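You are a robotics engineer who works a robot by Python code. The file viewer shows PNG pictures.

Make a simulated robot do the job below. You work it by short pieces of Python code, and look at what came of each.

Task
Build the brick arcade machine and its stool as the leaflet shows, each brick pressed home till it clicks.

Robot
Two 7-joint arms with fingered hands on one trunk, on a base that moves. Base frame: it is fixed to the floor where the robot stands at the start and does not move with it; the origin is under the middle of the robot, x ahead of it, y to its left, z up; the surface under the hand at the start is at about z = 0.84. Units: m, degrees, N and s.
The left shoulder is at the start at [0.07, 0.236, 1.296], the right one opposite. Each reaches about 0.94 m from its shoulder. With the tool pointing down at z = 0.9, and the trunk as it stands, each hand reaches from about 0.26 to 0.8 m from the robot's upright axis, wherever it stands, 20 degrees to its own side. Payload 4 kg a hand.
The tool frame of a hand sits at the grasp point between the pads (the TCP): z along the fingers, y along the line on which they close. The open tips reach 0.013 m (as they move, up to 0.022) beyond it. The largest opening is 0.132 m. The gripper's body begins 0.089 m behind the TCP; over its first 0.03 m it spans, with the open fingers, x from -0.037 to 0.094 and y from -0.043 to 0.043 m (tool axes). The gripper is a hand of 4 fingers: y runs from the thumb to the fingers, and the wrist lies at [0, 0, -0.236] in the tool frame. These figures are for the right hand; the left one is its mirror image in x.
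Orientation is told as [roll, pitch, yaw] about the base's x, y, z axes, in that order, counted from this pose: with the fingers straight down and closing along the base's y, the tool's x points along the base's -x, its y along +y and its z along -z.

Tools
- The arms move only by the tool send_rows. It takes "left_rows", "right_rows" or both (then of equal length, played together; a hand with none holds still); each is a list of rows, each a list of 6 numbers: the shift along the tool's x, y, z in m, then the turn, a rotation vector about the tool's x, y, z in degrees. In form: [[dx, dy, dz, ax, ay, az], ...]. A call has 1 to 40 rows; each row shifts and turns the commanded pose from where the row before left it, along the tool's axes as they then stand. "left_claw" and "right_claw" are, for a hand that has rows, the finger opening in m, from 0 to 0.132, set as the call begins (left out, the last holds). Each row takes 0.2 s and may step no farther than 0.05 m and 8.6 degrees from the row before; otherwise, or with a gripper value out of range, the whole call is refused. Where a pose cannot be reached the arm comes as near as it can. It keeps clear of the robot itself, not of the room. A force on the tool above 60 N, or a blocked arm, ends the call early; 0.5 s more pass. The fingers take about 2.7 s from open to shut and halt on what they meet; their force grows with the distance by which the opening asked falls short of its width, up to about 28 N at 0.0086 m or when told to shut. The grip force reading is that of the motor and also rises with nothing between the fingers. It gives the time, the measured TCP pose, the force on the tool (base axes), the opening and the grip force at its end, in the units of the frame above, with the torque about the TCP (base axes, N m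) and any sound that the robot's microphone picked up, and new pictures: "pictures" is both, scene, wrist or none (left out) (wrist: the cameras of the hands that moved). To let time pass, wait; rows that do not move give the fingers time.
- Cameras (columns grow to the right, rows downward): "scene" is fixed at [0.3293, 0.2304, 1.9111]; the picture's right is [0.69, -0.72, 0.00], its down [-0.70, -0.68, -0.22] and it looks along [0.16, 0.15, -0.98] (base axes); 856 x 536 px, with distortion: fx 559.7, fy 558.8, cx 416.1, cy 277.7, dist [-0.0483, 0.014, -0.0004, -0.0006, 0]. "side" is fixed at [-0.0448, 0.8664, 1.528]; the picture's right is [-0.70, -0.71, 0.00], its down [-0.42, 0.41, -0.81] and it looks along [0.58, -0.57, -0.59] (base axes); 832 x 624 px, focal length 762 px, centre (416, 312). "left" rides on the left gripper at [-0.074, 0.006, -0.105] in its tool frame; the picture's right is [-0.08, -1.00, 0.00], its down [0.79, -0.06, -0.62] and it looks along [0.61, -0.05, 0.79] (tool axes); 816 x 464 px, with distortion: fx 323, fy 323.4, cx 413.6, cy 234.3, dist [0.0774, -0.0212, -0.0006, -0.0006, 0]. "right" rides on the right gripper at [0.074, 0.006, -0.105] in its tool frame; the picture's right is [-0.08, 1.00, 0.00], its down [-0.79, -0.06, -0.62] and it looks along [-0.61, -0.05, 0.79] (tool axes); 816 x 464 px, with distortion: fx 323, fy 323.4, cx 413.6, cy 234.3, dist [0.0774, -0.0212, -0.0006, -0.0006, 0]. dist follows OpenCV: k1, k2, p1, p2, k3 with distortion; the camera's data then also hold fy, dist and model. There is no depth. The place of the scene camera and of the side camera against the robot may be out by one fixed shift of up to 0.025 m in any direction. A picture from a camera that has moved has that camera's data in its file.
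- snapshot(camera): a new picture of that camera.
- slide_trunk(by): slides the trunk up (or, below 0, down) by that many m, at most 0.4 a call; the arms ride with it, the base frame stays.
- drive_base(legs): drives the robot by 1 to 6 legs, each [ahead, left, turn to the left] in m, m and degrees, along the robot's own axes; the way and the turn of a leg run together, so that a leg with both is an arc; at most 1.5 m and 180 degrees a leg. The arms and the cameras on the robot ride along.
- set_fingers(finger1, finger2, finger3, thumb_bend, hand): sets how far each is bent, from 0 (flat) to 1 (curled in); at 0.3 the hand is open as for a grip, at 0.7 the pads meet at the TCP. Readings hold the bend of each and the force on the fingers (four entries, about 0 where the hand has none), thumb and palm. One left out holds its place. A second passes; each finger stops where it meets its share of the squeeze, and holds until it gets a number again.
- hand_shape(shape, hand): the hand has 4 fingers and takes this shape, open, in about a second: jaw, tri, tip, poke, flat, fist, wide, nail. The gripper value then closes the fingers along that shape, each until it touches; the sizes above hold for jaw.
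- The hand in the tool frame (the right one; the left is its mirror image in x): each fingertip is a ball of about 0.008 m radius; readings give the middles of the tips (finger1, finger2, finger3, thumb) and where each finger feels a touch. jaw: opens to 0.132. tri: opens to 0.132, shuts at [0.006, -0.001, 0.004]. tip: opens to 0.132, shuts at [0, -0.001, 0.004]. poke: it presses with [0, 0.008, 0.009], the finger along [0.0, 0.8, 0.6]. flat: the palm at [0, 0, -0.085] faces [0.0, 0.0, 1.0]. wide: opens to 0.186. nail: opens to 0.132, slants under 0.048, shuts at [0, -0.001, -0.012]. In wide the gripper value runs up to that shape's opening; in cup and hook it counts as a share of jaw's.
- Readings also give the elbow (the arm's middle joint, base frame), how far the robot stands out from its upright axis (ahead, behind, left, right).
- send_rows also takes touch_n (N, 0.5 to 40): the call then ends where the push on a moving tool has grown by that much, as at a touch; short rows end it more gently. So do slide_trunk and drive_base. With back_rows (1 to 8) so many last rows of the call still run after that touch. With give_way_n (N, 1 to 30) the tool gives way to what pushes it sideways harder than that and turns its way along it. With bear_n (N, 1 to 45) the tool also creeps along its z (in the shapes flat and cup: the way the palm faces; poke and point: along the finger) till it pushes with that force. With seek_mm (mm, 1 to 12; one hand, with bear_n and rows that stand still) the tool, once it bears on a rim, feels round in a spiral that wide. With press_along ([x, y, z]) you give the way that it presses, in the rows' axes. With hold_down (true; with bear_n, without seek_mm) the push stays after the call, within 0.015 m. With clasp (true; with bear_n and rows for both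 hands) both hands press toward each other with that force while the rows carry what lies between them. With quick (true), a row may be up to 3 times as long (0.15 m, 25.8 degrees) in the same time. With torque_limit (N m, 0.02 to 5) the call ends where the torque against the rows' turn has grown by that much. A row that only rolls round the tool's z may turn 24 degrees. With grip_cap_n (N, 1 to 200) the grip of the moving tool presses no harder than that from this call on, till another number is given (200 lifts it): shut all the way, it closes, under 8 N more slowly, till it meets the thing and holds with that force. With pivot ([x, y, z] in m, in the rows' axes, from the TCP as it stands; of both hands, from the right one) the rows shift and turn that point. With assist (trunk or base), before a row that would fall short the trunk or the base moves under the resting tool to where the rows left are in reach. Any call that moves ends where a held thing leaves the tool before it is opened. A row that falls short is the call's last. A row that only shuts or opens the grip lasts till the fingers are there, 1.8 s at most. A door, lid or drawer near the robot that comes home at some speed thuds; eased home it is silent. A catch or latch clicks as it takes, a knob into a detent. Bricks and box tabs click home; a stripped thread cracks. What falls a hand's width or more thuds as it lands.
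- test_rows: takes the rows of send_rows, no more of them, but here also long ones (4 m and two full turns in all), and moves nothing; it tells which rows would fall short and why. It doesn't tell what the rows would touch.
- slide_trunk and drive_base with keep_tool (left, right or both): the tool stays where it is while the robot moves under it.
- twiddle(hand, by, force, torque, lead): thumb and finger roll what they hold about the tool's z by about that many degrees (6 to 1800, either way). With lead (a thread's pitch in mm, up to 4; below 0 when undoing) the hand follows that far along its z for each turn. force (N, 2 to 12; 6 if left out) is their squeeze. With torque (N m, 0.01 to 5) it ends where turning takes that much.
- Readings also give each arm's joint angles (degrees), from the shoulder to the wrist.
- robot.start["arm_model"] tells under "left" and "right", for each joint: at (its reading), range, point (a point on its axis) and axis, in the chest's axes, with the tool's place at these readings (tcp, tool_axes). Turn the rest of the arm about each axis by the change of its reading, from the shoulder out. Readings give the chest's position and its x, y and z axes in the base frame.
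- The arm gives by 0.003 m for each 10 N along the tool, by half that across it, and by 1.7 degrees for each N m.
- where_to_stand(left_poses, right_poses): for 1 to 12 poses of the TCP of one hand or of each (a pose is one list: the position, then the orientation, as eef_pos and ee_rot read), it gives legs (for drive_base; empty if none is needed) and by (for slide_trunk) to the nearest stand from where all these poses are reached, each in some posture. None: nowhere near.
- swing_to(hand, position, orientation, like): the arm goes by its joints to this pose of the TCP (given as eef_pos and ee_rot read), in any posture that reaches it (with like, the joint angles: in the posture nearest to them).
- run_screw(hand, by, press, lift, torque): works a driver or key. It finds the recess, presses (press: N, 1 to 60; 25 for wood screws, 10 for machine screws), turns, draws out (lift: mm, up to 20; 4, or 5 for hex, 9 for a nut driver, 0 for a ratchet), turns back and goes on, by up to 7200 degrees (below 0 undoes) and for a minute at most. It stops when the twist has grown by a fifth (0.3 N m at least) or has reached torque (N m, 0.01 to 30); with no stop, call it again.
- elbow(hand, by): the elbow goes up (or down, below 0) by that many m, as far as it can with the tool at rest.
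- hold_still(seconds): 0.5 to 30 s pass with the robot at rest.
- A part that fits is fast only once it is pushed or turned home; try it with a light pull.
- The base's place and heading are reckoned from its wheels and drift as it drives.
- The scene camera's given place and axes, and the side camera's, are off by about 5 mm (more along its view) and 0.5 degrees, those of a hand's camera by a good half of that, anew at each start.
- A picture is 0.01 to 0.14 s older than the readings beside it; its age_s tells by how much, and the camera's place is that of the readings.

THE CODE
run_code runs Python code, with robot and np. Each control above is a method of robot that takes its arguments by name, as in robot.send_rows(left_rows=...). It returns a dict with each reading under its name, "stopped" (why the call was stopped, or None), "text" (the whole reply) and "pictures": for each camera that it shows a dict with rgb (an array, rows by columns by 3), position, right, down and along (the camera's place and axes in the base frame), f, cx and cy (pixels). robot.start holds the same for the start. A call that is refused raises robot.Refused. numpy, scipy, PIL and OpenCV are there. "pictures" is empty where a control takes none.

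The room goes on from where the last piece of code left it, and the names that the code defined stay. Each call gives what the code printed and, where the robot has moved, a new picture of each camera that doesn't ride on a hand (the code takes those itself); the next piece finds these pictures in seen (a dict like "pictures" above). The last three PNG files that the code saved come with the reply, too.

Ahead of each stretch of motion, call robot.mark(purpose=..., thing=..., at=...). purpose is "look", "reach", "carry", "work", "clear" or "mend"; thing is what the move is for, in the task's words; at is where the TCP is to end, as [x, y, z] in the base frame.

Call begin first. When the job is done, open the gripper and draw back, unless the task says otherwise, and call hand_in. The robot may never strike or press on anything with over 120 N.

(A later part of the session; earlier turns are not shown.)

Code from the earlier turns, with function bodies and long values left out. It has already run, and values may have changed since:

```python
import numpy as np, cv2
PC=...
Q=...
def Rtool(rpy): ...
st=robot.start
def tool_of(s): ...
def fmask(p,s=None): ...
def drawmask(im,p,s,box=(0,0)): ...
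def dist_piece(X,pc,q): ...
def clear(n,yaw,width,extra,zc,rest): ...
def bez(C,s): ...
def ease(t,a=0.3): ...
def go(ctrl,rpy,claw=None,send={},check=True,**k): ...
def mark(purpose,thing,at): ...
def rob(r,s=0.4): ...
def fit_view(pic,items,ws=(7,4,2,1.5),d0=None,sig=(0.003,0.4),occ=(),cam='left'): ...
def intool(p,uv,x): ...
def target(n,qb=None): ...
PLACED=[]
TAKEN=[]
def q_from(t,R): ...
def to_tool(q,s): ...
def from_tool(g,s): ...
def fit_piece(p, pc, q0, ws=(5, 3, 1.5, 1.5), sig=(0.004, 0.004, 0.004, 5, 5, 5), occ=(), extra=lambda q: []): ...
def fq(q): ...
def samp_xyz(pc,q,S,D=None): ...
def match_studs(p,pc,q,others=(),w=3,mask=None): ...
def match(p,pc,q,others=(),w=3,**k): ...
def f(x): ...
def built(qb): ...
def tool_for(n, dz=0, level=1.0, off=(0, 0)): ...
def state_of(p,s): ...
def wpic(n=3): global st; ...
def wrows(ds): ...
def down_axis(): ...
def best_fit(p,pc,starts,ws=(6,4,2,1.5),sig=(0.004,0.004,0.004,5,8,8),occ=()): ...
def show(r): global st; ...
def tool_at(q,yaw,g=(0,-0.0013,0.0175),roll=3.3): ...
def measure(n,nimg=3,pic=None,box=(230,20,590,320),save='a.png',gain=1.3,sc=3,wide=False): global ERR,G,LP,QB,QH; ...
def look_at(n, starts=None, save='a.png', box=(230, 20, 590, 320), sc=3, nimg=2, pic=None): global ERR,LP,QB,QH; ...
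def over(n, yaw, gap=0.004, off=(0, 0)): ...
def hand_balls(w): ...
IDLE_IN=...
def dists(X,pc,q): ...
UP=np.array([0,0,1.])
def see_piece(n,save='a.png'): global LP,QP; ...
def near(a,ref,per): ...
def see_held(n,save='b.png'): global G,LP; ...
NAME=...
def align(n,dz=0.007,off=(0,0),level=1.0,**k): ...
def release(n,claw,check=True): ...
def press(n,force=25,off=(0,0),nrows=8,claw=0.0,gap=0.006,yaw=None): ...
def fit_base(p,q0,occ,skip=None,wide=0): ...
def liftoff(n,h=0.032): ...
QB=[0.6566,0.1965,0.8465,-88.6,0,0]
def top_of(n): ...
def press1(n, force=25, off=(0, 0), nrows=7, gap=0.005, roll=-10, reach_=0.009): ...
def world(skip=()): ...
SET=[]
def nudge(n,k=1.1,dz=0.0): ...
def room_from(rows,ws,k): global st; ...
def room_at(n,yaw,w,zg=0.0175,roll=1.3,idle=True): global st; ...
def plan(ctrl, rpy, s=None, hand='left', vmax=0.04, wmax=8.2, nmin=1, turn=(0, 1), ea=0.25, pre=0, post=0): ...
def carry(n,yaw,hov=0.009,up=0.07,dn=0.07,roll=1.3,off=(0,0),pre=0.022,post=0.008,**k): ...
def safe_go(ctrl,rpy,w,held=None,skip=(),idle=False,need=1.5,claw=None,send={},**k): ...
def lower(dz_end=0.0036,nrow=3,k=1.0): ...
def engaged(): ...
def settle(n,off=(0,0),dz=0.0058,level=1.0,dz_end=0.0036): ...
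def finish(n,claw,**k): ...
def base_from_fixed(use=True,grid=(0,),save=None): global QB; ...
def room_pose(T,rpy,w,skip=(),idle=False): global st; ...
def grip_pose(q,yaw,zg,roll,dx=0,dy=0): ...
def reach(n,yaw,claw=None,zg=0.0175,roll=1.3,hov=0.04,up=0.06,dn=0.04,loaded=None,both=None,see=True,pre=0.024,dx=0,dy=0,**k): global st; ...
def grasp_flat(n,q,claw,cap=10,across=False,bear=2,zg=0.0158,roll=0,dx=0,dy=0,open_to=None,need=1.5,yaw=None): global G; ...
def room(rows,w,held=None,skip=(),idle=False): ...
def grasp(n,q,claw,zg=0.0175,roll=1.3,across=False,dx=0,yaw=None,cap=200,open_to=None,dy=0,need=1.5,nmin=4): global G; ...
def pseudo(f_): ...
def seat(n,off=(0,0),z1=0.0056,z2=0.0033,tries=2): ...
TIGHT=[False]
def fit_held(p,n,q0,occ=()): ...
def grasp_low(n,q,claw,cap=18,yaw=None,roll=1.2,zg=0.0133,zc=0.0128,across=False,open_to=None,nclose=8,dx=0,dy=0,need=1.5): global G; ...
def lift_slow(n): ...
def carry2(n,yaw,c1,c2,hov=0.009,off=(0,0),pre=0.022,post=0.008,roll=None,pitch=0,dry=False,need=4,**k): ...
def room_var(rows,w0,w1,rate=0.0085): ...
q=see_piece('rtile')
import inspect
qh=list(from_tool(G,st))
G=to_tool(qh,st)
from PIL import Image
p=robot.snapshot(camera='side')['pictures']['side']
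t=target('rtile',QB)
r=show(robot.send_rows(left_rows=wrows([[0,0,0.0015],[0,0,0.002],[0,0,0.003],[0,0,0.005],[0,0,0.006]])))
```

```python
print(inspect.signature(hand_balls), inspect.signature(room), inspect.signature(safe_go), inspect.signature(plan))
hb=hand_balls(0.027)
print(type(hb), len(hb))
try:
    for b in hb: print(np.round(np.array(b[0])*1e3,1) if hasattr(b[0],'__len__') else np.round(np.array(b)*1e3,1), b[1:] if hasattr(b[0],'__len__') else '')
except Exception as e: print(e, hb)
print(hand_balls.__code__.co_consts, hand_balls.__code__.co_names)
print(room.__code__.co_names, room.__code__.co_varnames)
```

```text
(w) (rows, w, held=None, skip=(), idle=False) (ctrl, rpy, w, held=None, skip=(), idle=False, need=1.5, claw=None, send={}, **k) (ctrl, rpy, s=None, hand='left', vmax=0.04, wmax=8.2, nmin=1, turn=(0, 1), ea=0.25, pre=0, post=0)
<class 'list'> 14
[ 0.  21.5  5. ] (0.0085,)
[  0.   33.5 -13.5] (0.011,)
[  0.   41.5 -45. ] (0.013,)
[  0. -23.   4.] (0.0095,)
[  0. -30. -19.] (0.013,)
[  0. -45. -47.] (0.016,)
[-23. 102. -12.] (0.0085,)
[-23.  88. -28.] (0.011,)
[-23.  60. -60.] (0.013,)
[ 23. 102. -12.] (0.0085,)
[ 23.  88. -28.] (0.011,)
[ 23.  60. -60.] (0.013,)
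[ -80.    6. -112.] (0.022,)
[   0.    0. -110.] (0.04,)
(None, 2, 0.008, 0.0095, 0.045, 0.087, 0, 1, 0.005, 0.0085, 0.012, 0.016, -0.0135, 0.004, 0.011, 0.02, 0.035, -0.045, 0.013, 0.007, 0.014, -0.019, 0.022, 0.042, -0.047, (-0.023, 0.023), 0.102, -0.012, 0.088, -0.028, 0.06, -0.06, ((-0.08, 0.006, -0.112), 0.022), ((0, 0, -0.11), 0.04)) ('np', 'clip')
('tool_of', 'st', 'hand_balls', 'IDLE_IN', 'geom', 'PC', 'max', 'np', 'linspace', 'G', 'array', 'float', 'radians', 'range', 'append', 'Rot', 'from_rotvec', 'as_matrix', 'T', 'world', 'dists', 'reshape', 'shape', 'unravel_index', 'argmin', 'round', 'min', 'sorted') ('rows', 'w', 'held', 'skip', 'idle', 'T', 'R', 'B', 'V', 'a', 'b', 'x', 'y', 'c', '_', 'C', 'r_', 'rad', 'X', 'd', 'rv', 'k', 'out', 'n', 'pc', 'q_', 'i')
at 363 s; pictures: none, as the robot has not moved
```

```python
hand_balls_tip=hand_balls
def hand_balls_nail(w):
    h=w/2
    f=h+0.008; t=-(h+0.0125)
    B=[(np.array([0,f,-0.0117]),0.011),(np.array([0,f+0.014,-0.014]),0.012),(np.array([0,f+0.028,-0.018]),0.013),(np.array([0,f+0.036,-0.035]),0.013),(np.array([0,f+0.040,-0.06]),0.014),
       (np.array([0,t,-0.0129]),0.012),(np.array([0,t-0.014,-0.014]),0.013),(np.array([0,t-0.028,-0.016]),0.015),(np.array([0,t-0.036,-0.04]),0.016),(np.array([0,t-0.030,-0.07]),0.018)]
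    for x in (-0.023,0.023):
        B+=[(np.array([x,0.078,0.003]),0.009),(np.array([x,0.095,-0.005]),0.009),(np.array([x,0.080,-0.022]),0.012),(np.array([x,0.060,-0.06]),0.013)]
    B+=[(np.array([-0.08,0.006,-0.112]),0.022),(np.array([0,0,-0.11]),0.04)]
    return B
hand_balls=hand_balls_nail
print(IDLE_IN if not callable(IDLE_IN) else 'fn')
print(target('rtile',QB))
carry2('rtile',88.6,(0.0,0.07,0.05),(-0.05,0.01,0.035),pre=0,post=0.006,roll=1.0,dry=True)
carry2('rtile',88.6,(0.0,0.08,0.05),(-0.04,0.02,0.03),pre=0,post=0.006,roll=1.0,dry=True)
```

```text
[((-0.023, 0.077, 0.0045), 0.0085), ((-0.023, 0.09, -0.002), 0.0085), ((-0.023, 0.073, -0.018), 0.011), ((0.023, 0.077, 0.0045), 0.0085), ((0.023, 0.09, -0.002), 0.0085), ((0.023, 0.073, -0.018), 0.011)]
[np.float64(0.6218617048255882), np.float64(0.25436391945706155), np.float64(0.8919999999999999), np.float64(-91.1911771702355), 0, 0]
19 [(4.8, 'greyA', 'row19.0', 'ball26'), (13.6, 'white', 'row11.8', 'ball28'), (16.5, 'yelA', 'row18.0', 'ball31')] every row is in reach
19 [(4.8, 'greyA', 'row19.0', 'ball26'), (16.5, 'yelA', 'row18.0', 'ball31'), (16.5, 'yelB', 'row18.0', 'ball40')] every row is in reach
at 363 s; pictures: scene, side
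```

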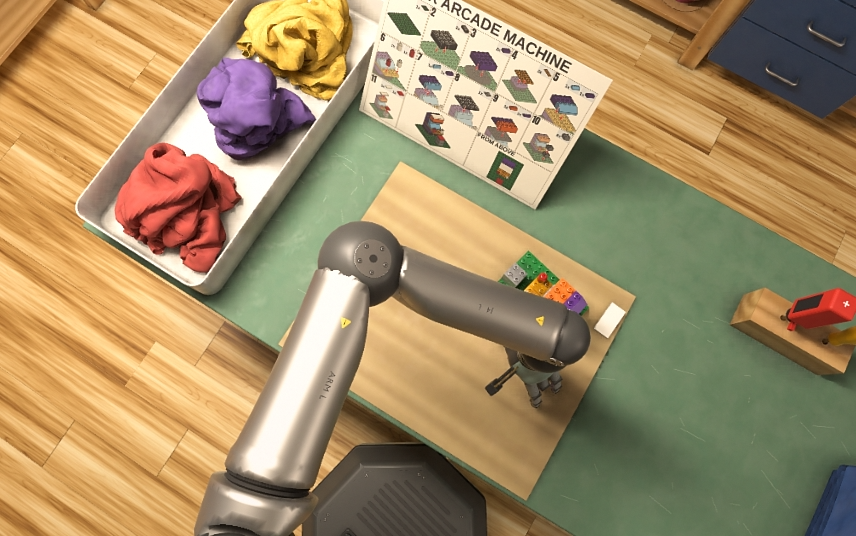

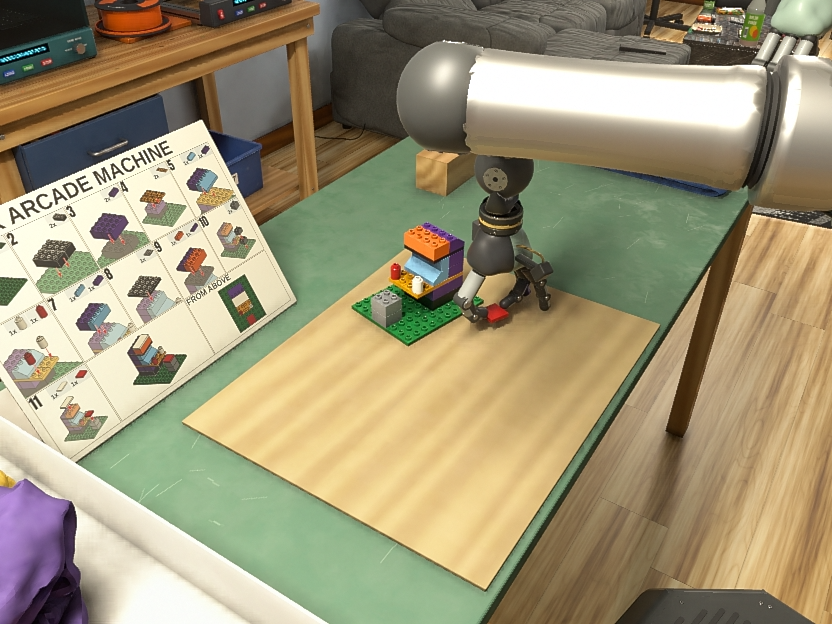

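```python
TIGHT[0]=True
carry2('rtile',88.6,(0.0,0.08,0.05),(-0.04,0.02,0.03),pre=0,post=0.006,roll=1.0,need=3.5)
```

```text
room [(4.8, 'greyA', 'row19.0', 'ball26'), (16.5, 'yelA', 'row18.0', 'ball31')]
t 367.1 stopped: None | 
   pos [0.6203, 0.254, 0.9007] [1.0, -0.4, 89.2] F [-0.1, -0.4, -0.2]  T [0.0, -0.05, 0.01] w 0.0232 gf 5.9 ff [0.0, 4.6, 0.0, 0.0, 4.7] idle [-23.1, 77.8, 2.7] fin [1.1, 19.1, -11.7] th [-0.3, -24.3, -12.9] touch [None, [0.1, 14.0, -3.9], None, [0.0, -18.0, -2.9]] j [99, 28, -123, 74, -64, 16, -44]
   rows 19 err mm [ 0.7 -0.3 -0.2]
base (0.6207 0.1923 0.8471 | -91.28 0.04 -0.12) n1207 med0.17 inl0.90 | held n94 med0.09 inl0.99 sd [0.11, 0.23, 0.3, 0.39, 0.37, 0.57]
>> held-target mm [-0.45 -0.84  8.96] yaw 0.35 tilt [-0.18  0.1 ] | in tool mm [-0.1 -2.3 -0.2]
at 367 s; pictures: scene, side, a.png
```

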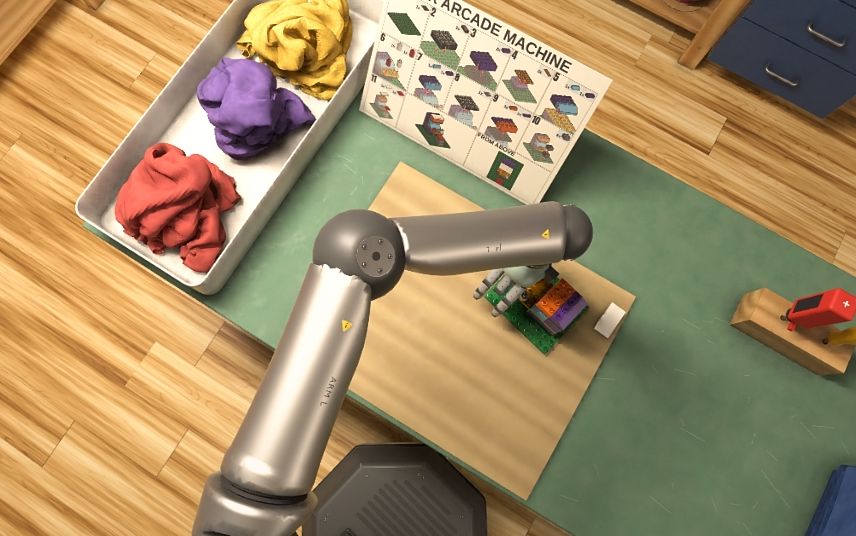

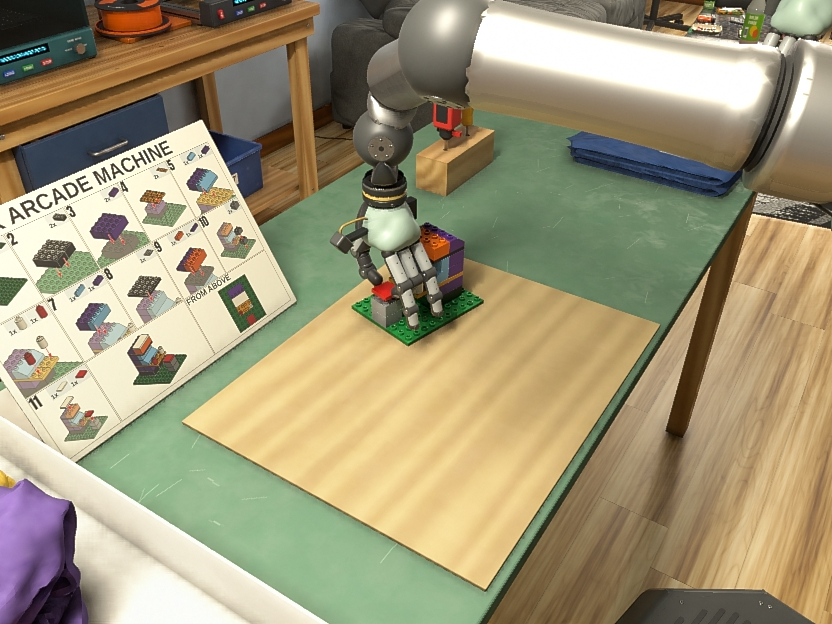

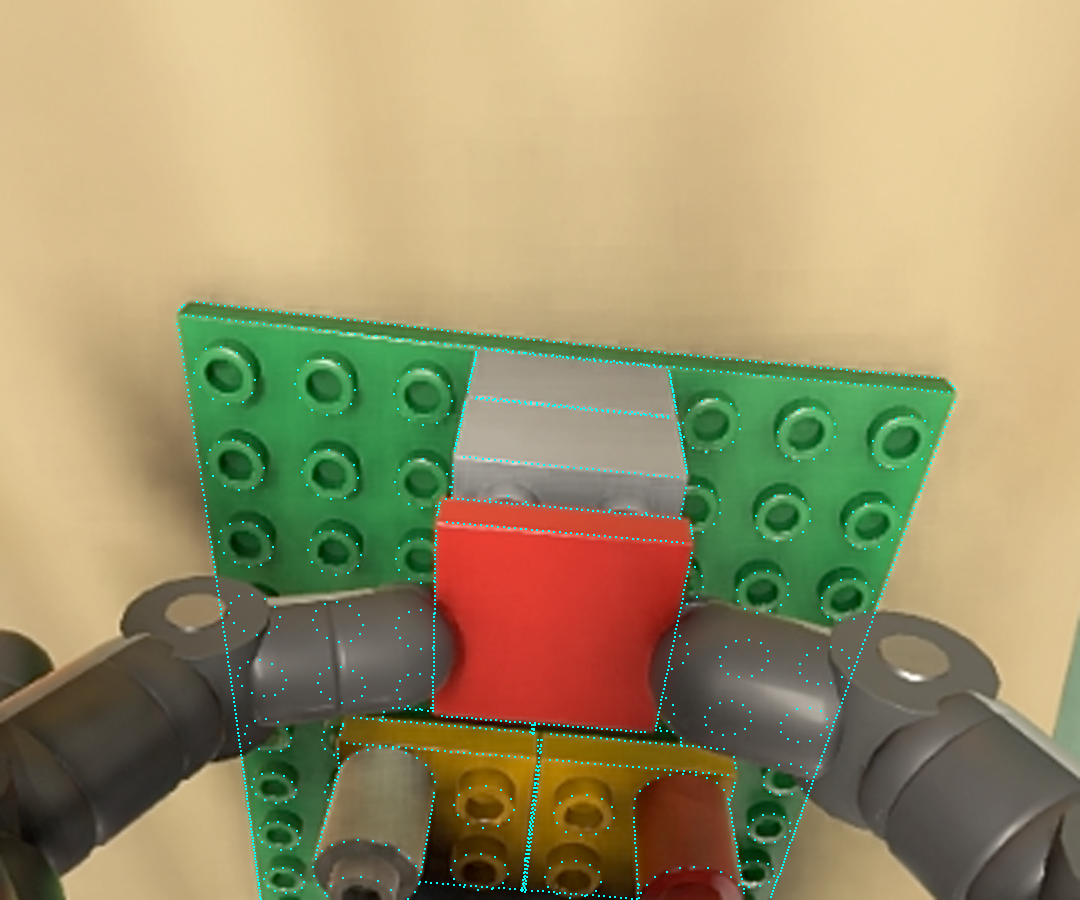

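```python
seat('rtile')
```

```text
t 368.1 stopped: None | 
   pos [0.6188, 0.2544, 0.8969] [1.0, -0.1, 89.2] F [0.1, -0.4, 0.3]  T [0.02, -0.04, 0.0] w 0.0232 gf 6.2 ff [0.0, 4.7, 0.0, 0.1, 4.7] idle [-23.1, 77.8, 2.7] fin [1.1, 19.1, -11.7] th [-0.3, -24.3, -12.9] touch [None, [-0.3, 13.9, -4.2], None, [-0.2, -17.4, -2.7]] j [98, 28, -124, 73, -64, 16, -45]
base (0.6209 0.1898 0.8473 | -91.39 -0.03 -0.03) n1214 med0.19 inl0.88 | held n94 med0.08 inl1.00 sd [0.11, 0.24, 0.3, 0.39, 0.37, 0.57]
>> held-target mm [-0.22 -0.23  5.76] yaw 0.33 tilt [-0.38  0.11] | in tool mm [-0.1 -2.3 -0.2]
t 369.2 stopped: None | 
   pos [0.6208, 0.2548, 0.8961] [1.0, -0.1, 89.2] F [-0.7, -0.2, 1.9]  T [-0.03, 0.03, 0.0] w 0.0233 gf 6.2 ff [0.1, 5.2, 0.0, 0.0, 5.4] idle [-23.1, 77.8, 2.7] fin [1.1, 19.1, -11.7] th [-0.3, -24.3, -12.9] touch [None, [0.0, 13.9, -4.5], None, [0.1, -17.9, -3.5]] j [98, 28, -124, 73, -64, 16, -45]
base (0.6210 0.1910 0.8468 | -91.39 -0.02 -0.04) n1245 med0.18 inl0.89 | held n99 med0.12 inl0.89 sd [0.12, 0.29, 0.37, 0.4, 0.41, 0.58]
>> held-target mm [1.48 0.55 4.32] yaw 0.41 tilt [-0.31  0.25] | in tool mm [-0.3 -2.3 -0.6]
t 369.6 stopped: None | 
   pos [0.6189, 0.2545, 0.8947] [1.0, -0.2, 89.0] F [0.9, 1.1, -0.3]  T [0.0, 0.01, -0.05] w 0.0233 gf 6.2 ff [0.0, 5.2, 0.0, 0.0, 5.7] idle [-23.1, 77.8, 2.7] fin [0.0, 17.3, -11.1] th [-0.3, -24.3, -12.9] touch [None, [0.2, 14.2, -4.7], None, [-0.6, -18.5, -3.0]] j [98, 28, -124, 73, -64, 16, -45]
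base (0.6203 0.1913 0.8474 | -91.42 -0.04 -0.01) n1237 med0.19 inl0.89 | held n95 med0.09 inl0.93 sd [0.11, 0.24, 0.31, 0.4, 0.38, 0.57]
>> held-target mm [0.07 0.06 3.62] yaw 0.25 tilt [-0.15  0.51] | in tool mm [-0.2 -2.4 -0.3]
engaged True
at 370 s; pictures: scene, side, a.png
```

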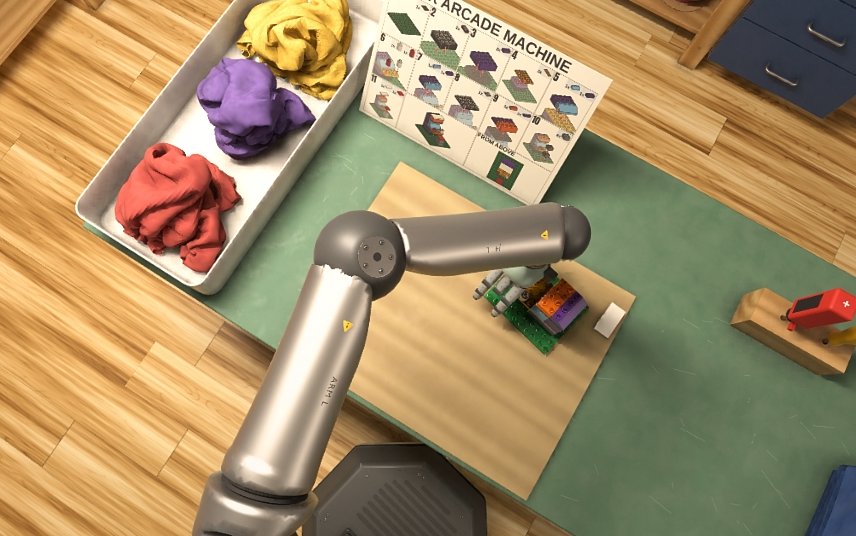

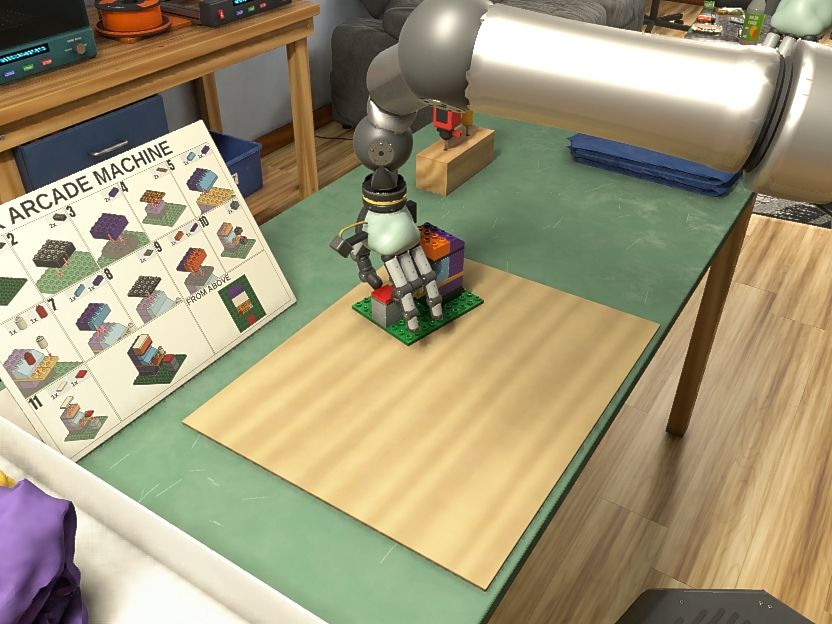

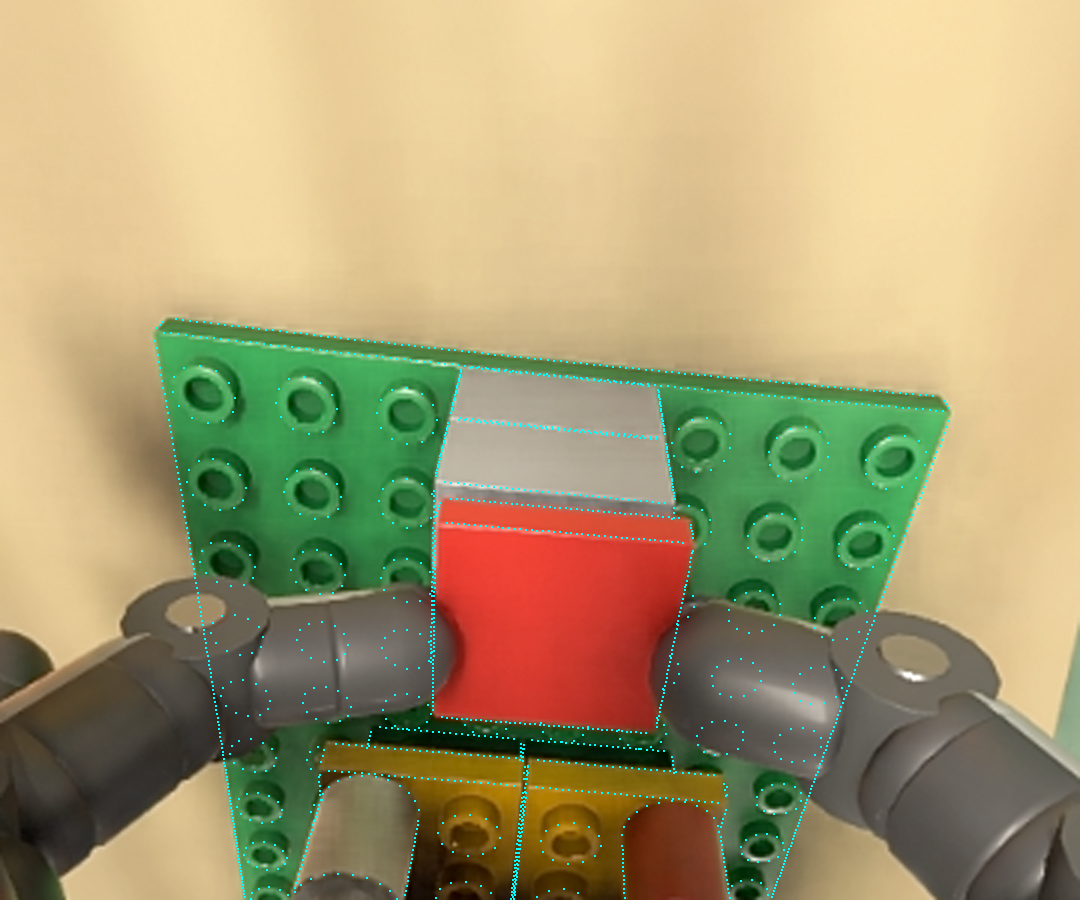

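```python
t=target('rtile',QB); mark('work',NAME['rtile'],np.array(st['left_eef_pos'])-UP*0.0036)
r=show(robot.send_rows(left_rows=[[0]*6]*5,bear_n=16,press_along=down_axis()))
print([l for l in r['text'].split('\n') if 'click' in l or 'sound' in l])
measure('rtile')
```

```text
t 371.0 stopped: None | 
   pos [0.6195, 0.254, 0.8879] [0.7, -0.3, 89.2] F [-0.4, 1.5, 11.7] [0.21, 1.14, 9.39] T [-0.04, -0.06, -0.01] w 0.0259 gf 5.9 ff [0.0, 10.9, 0.1, 0.0, 9.9] idle [-23.1, 77.8, 2.7] fin [-0.3, 18.4, -11.2] th [0.1, -24.1, -12.8] touch [None, [-0.5, 14.4, -5.9], None, [-1.4, -17.9, -6.3]] j [97, 28, -124, 72, -63, 15, -45]
[]
base (0.6200 0.1910 0.8470 | -91.41 -0.11 -0.02) n1223 med0.19 inl0.91 | held n91 med0.18 inl1.00 sd [0.11, 0.27, 0.33, 0.4, 0.39, 0.56]
>> held-target mm [ 0.15 -0.23  0.  ] yaw 0.49 tilt [0.27 0.44] | in tool mm [-0.2 -2.1 -1.9]
at 371 s; pictures: scene, side, a.png
```

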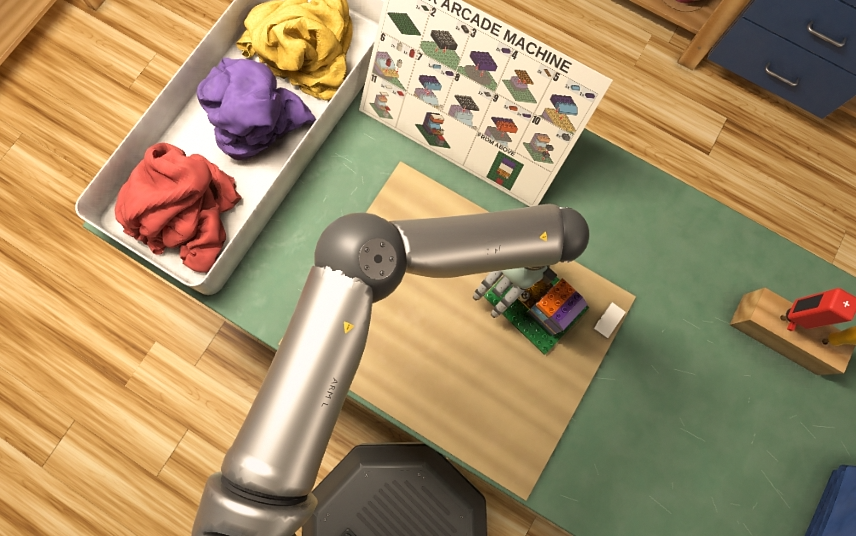

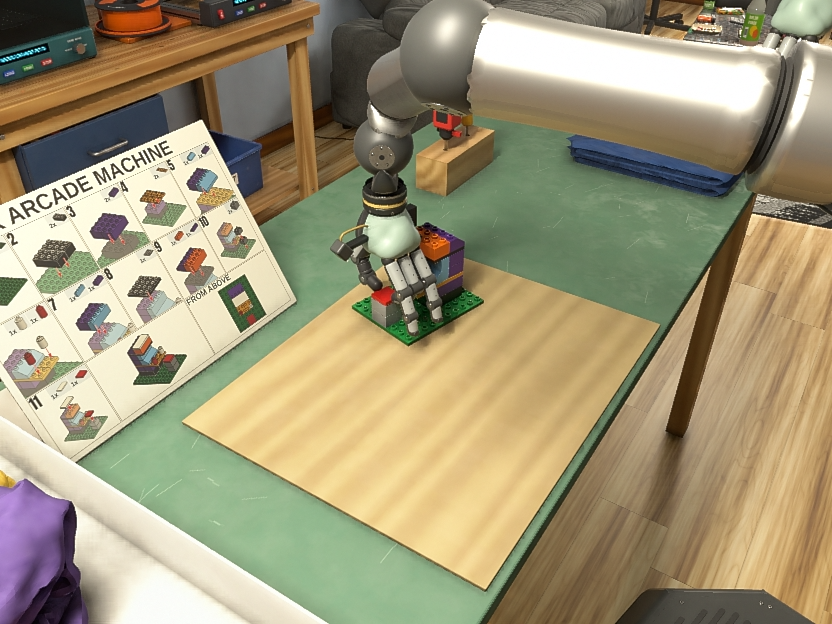

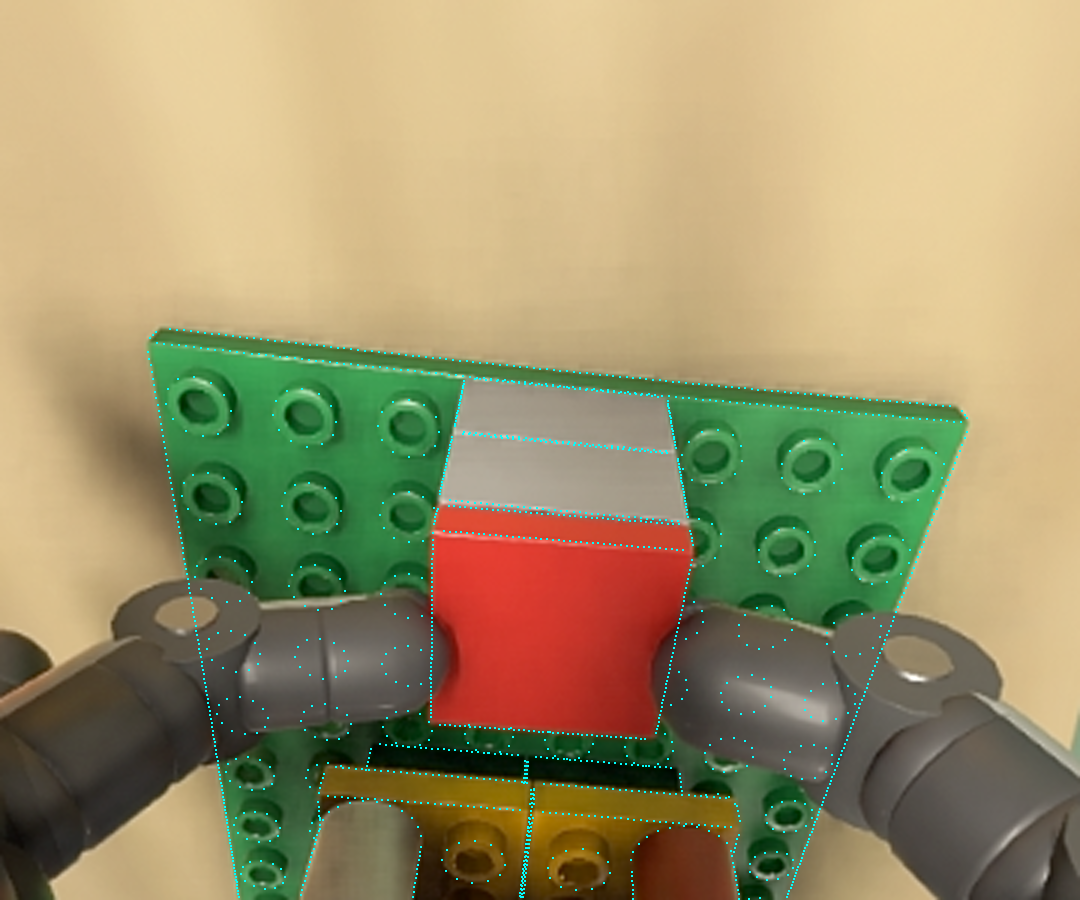

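```python
print(r['text'][:300]); print([k for k in r.keys()])
r=show(robot.send_rows(left_rows=[[0]*6]*4,bear_n=18,press_along=down_axis()))
print([l for l in r['text'].split('\n') if 'click' in l or 'sound' in l])
measure('rtile')
```

```text
time: 371.0
left_eef_pos: [0.6195, 0.254, 0.8879]
left_ee_rot: [0.7, -0.3, 89.2]
left_ft_force: [-0.4, 1.5, 11.7]
left_mean force: [0.21, 1.14, 9.39]
left_torque: [-0.04, -0.06, -0.01]
left_gripper_width: 0.0259
left_grip_force: 5.9
left_shape: nail
left_bend: [0.26, 0.7, 0.26, 0.5]
left_finger forc
['stopped', 'text', 'time', 'left_eef_pos', 'left_ee_rot', 'left_ft_force', 'left_mean force', 'left_torque', 'left_gripper_width', 'left_grip_force', 'left_shape', 'left_bend', 'left_finger forces', 'left_fingertips', 'left_touch', 'left_joint angles', 'left_elbow', 'right_eef_pos', 'right_ee_rot', 'right_ft_force', 'right_mean force', 'right_torque', 'right_gripper_width', 'right_grip_force', 'right_shape', 'right_bend', 'right_finger forces', 'right_fingertips', 'right_joint angles', 'right_elbow', "left joints allow a turn about the tool's z of", 'trunk travel left (down, up)', 'robot x, y, heading', 'stands out', 'chest position', 'chest axes', 'pictures']
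t 372.0 stopped: None | heard: click
   pos [0.6201, 0.2535, 0.8867] [0.7, -0.3, 89.2] F [0.2, 0.4, 16.4] [-0.17, 1.33, 14.93] T [-0.02, 0.0, -0.03] w 0.0276 gf 6.1 ff [0.0, 13.8, 0.0, 0.0, 11.8] idle [-23.1, 77.8, 2.7] fin [-0.7, 19.9, -13.3] th [0.1, -24.1, -12.8] touch [None, [0.3, 14.0, -7.9], None, [0.4, -17.2, -9.7]] j [97, 28, -124, 72, -63, 15, -45]
['heard: click']
base (0.6212 0.1904 0.8475 | -91.34 0.00 -0.04) n1214 med0.18 inl0.90 | held n77 med0.19 inl0.99 sd [0.1, 0.28, 0.36, 0.37, 0.52, 0.64]
>> held-target mm [ 0.12 -0.43 -0.6 ] yaw 0.39 tilt [-0.68  0.2 ] | in tool mm [-0.  -1.9 -3.4]
at 372 s; pictures: scene, side, a.png
```

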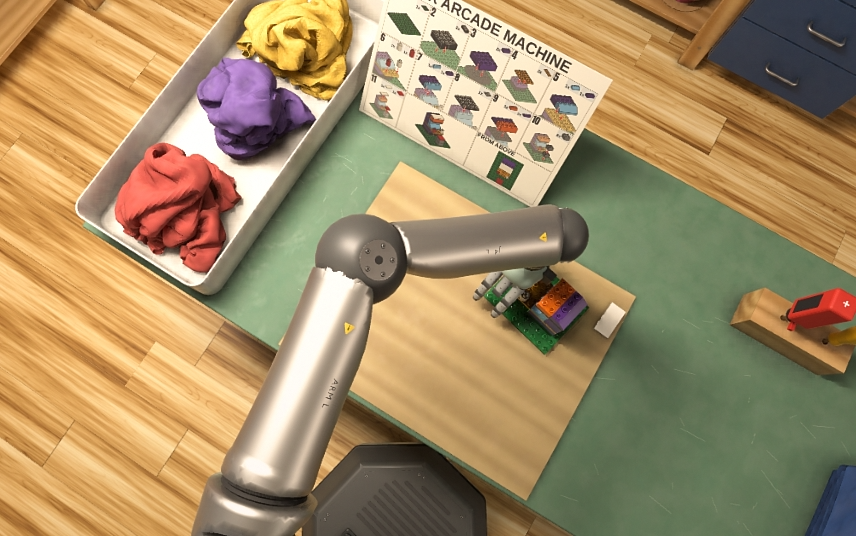

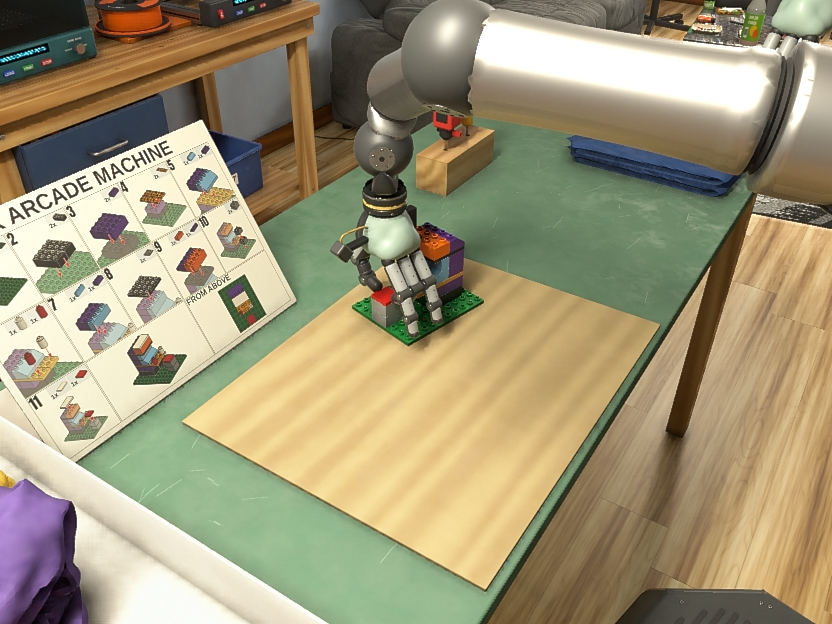

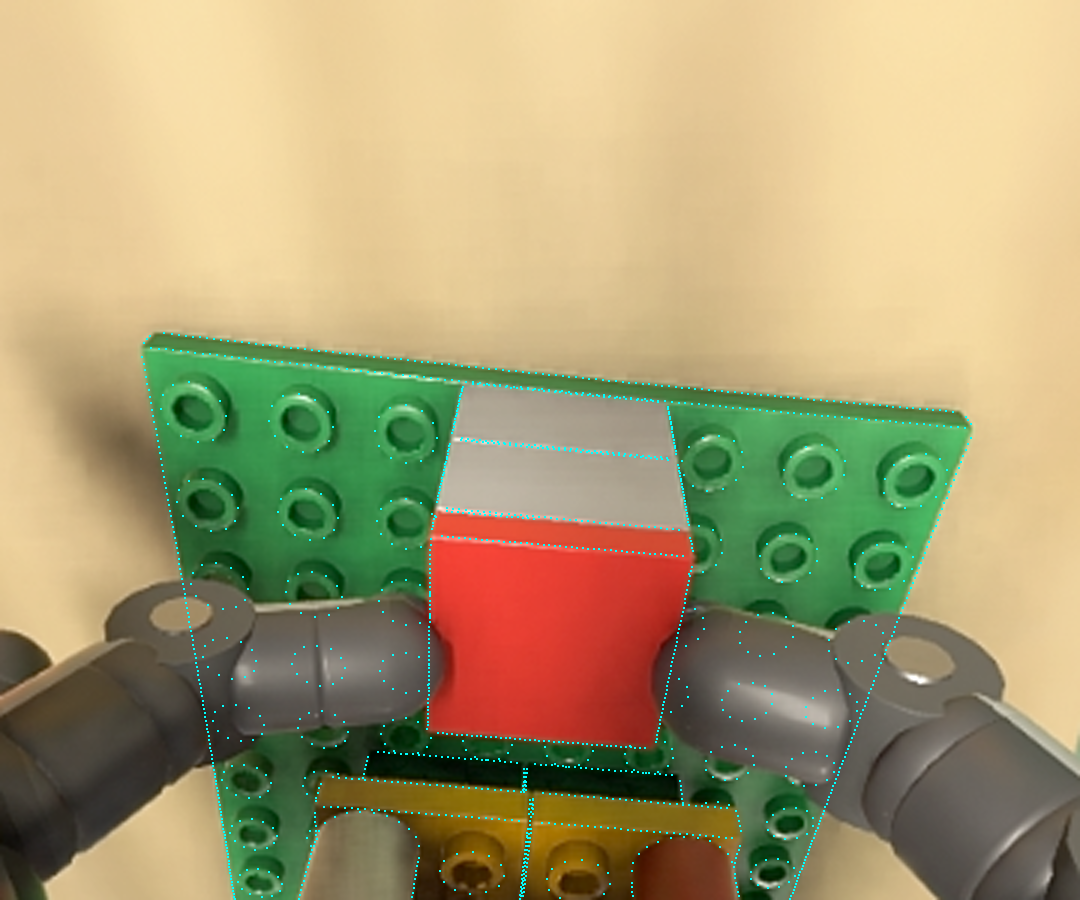

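```python
SET.append('rtile'); PLACED.append('rtile'); TIGHT[0]=False
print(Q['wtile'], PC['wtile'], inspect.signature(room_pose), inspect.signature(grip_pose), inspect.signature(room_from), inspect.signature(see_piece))
for yaw in (186,183,180):
    for dx in (0,0.008,0.012,0.016):
        T,rpy=grip_pose(Q['wtile'],yaw,0.0,1.2,dx,0)
        try: c=room_pose(T,rpy,0.044,skip=('wtile',))
        except Exception as e: print(e); break
        print(yaw,dx,np.round(T,4),rpy,[(float(a[0]),)+tuple(a[1:]) for a in c[:3]])
p=robot.snapshot(camera='scene')['pictures']['scene']
Image.fromarray(p['rgb'][260:360,520:660]).resize((1260,900),Image.LANCZOS).save('c.png')
```

```text
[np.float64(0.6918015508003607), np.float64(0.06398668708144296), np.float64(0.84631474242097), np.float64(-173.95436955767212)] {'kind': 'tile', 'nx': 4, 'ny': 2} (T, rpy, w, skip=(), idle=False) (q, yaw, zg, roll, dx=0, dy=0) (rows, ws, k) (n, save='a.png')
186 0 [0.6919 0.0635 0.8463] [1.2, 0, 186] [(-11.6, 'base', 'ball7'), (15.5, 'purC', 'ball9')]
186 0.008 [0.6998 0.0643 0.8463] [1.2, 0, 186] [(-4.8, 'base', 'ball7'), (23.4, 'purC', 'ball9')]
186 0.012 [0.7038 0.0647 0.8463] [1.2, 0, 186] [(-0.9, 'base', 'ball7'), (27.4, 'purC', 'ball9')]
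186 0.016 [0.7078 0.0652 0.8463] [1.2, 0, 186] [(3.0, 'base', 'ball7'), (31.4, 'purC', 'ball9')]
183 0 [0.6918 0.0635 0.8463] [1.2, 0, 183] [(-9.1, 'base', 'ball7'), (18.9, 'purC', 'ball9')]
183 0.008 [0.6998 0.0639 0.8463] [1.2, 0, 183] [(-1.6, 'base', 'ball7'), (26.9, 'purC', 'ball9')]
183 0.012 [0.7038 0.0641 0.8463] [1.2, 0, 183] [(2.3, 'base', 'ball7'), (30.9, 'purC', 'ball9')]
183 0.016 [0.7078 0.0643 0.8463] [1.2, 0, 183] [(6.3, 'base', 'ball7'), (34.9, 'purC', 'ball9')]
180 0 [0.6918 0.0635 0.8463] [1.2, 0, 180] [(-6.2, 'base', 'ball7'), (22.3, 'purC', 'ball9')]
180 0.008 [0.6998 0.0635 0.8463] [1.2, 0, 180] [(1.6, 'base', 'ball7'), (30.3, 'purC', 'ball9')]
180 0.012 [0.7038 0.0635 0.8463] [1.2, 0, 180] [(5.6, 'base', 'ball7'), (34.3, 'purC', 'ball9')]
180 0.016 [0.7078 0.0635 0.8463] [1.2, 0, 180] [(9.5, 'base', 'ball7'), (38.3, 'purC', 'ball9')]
at 372 s; pictures: c.png
```

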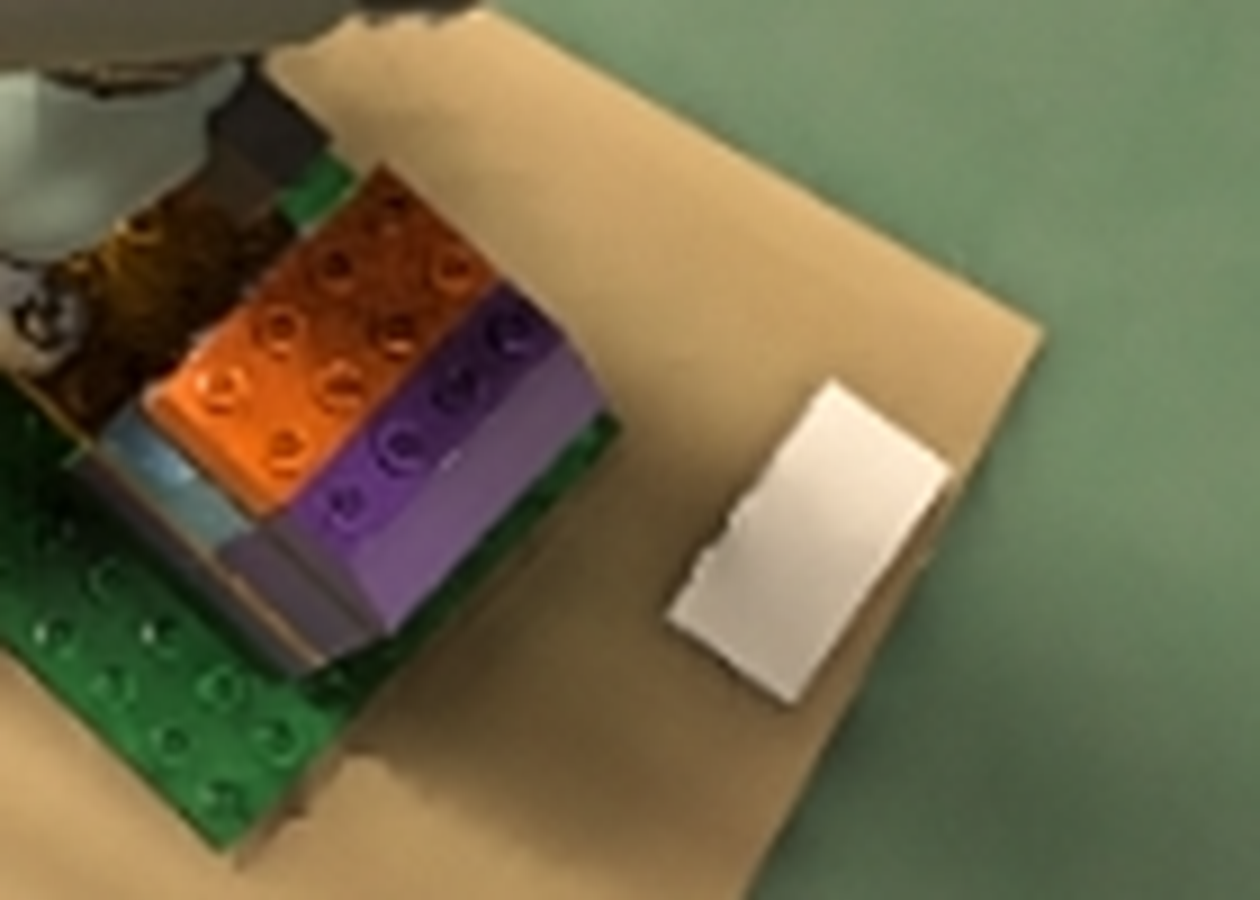

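```python
p0=np.array(st['left_eef_pos'])
T,rpy=grip_pose(Q['wtile'],184.5,0.0,1.2,0.013,0)
for z in (0.0,0.03):
    print(robot.where_to_stand(left_poses=[list(map(float,np.r_[T+UP*z,rpy[0],0,rpy[2]-360]))]).get('text','')[:200])
mark('clear',NAME['rtile'],p0+UP*0.005)
r=show(robot.send_rows(left_rows=wrows([[0,0,0.005],[0,0,0.006]])))
```

```text
legs: [[0.075, 0.0, 0.0], [0.0, 0.0, -15.0]]
by: 0.0
legs: [[0.075, 0.0, 0.0], [0.0, 0.0, -15.0]]
by: 0.0
t 372.9 stopped: None | 
   pos [0.6184, 0.254, 0.8903] [1.0, -0.4, 89.2] F [1.4, -0.2, -0.2]  T [0.0, -0.01, 0.01] w 0.0241 gf 5.7 ff [0.0, 4.7, 0.0, 0.1, 5.6] idle [-23.8, 78.9, 3.2] fin [0.2, 19.6, -10.6] th [0.6, -24.5, -12.6] touch [None, [0.2, 13.8, -4.9], None, [0.3, -17.6, -5.3]] j [98, 28, -123, 73, -64, 15, -45]
at 373 s; pictures: scene, side
```

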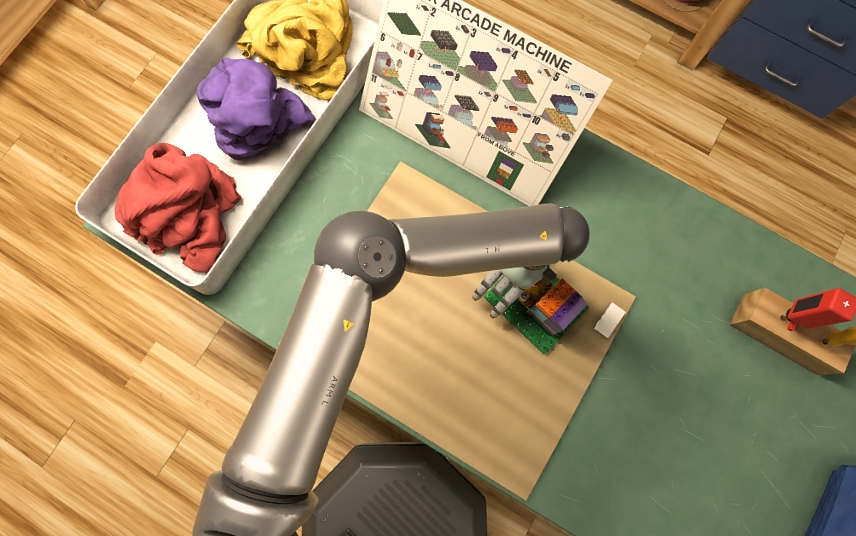

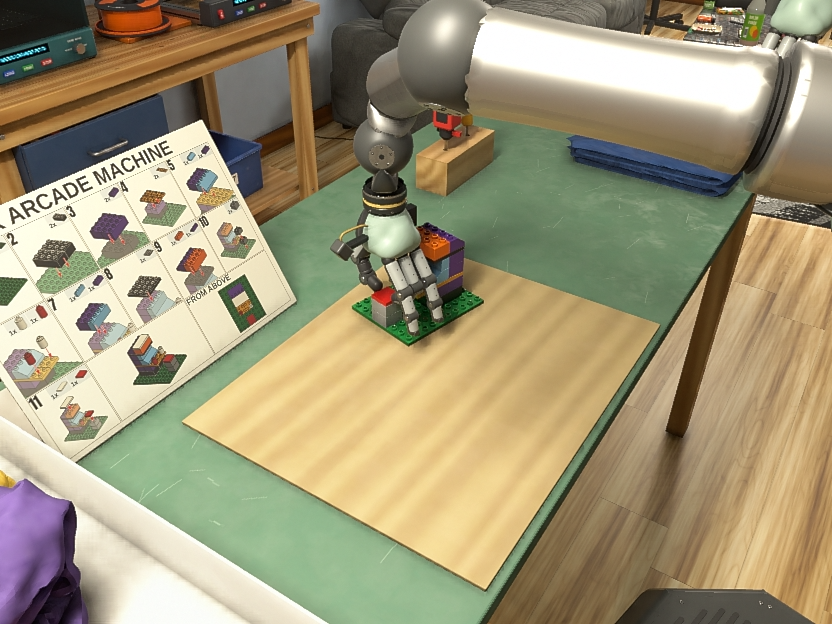

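```python
p0=np.array(st['left_eef_pos'])
T,rpy=grip_pose(Q['wtile'],184.5,0.0,1.2,0.013,0)
for hov in (0.03,0.0,-0.004):
    p1=T+UP*hov
    rows=plan([p0+np.array([0.0,0,0.15]),p1+np.array([0.02,0,0.22]),p1],rpy,pre=0.02,turn=(0.2,0.9),ea=0.3)
    print(len(rows),[(float(a[0]),)+a[1:] for a in room(rows,0.044,skip=('wtile','rtile'))][:3])
    print(robot.test_rows(left_rows=rows)['text'][:700]); print()
am=robot.start['arm_model']['left']; print([j['range'] for j in am['joints']] if 'joints' in am else am.keys())
print(st['chest position'])
```

```text
24 [(4.1, 'greyA', 'row0.2', 'ball5'), (17.7, 'greyB', 'row0.2', 'ball5'), (20.0, 'yelA', 'row0.2', 'ball5')]
left hand would fall short: row 22 (row 22: joint 3 at its end (1 is at the shoulder); short by 0.009 m and 0.0 degrees; another posture of the arm reaches the last pose; with assist the robot looks for a place from which the rows are in reach)
left fingertips at the last pose, as now bent (base frame): [[0.688, -0.017, 0.877], [0.706, 0.045, 0.889], [0.734, -0.013, 0.876], [0.703, 0.088, 0.889]]

24 [(1.7, 'base', 'row24.0', 'ball7'), (4.1, 'greyA', 'row0.2', 'ball5'), (17.7, 'greyB', 'row0.2', 'ball5')]
left hand would fall short: row 19, 21 (row 19: joint 3 at its end (1 is at the shoulder); short by 0.01 m and 3.0 degrees; another posture of the arm reaches the last pose; with assist the robot looks for a place from which the rows are in reach)
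left fingertips at the last pose, as now bent (base frame): [[0.688, -0.017, 0.846], [0.706, 0.045, 0.859], [0.734, -0.014, 0.846], [0.703, 0.088, 0.859]]

24 [(1.4, 'base', 'row24.0', 'ball7'), (4.1, 'greyA', 'row0.2', 'ball5'), (17.7, 'greyB', 'row0.2', 'ball5')]
left hand would fall short: row 19, 22 (row 19: joint 3 at its end (1 is at the shoulder); short by 0.018 m and 6.0 degrees; another posture of the arm reaches the last pose; with assist the robot looks for a place from which the rows are in reach)
left fingertips at the last pose, as now bent (base frame): [[0.688, -0.017, 0.842], [0.706, 0.045, 0.855], [0.734, -0.014, 0.842], [0.703, 0.088, 0.854]]

dict_keys(['at', 'range', 'point', 'axis', 'slides', 'tcp', 'tool_axes'])
[0.0042, -0.0001, 1.2949]
at 373 s; pictures: scene, side
```

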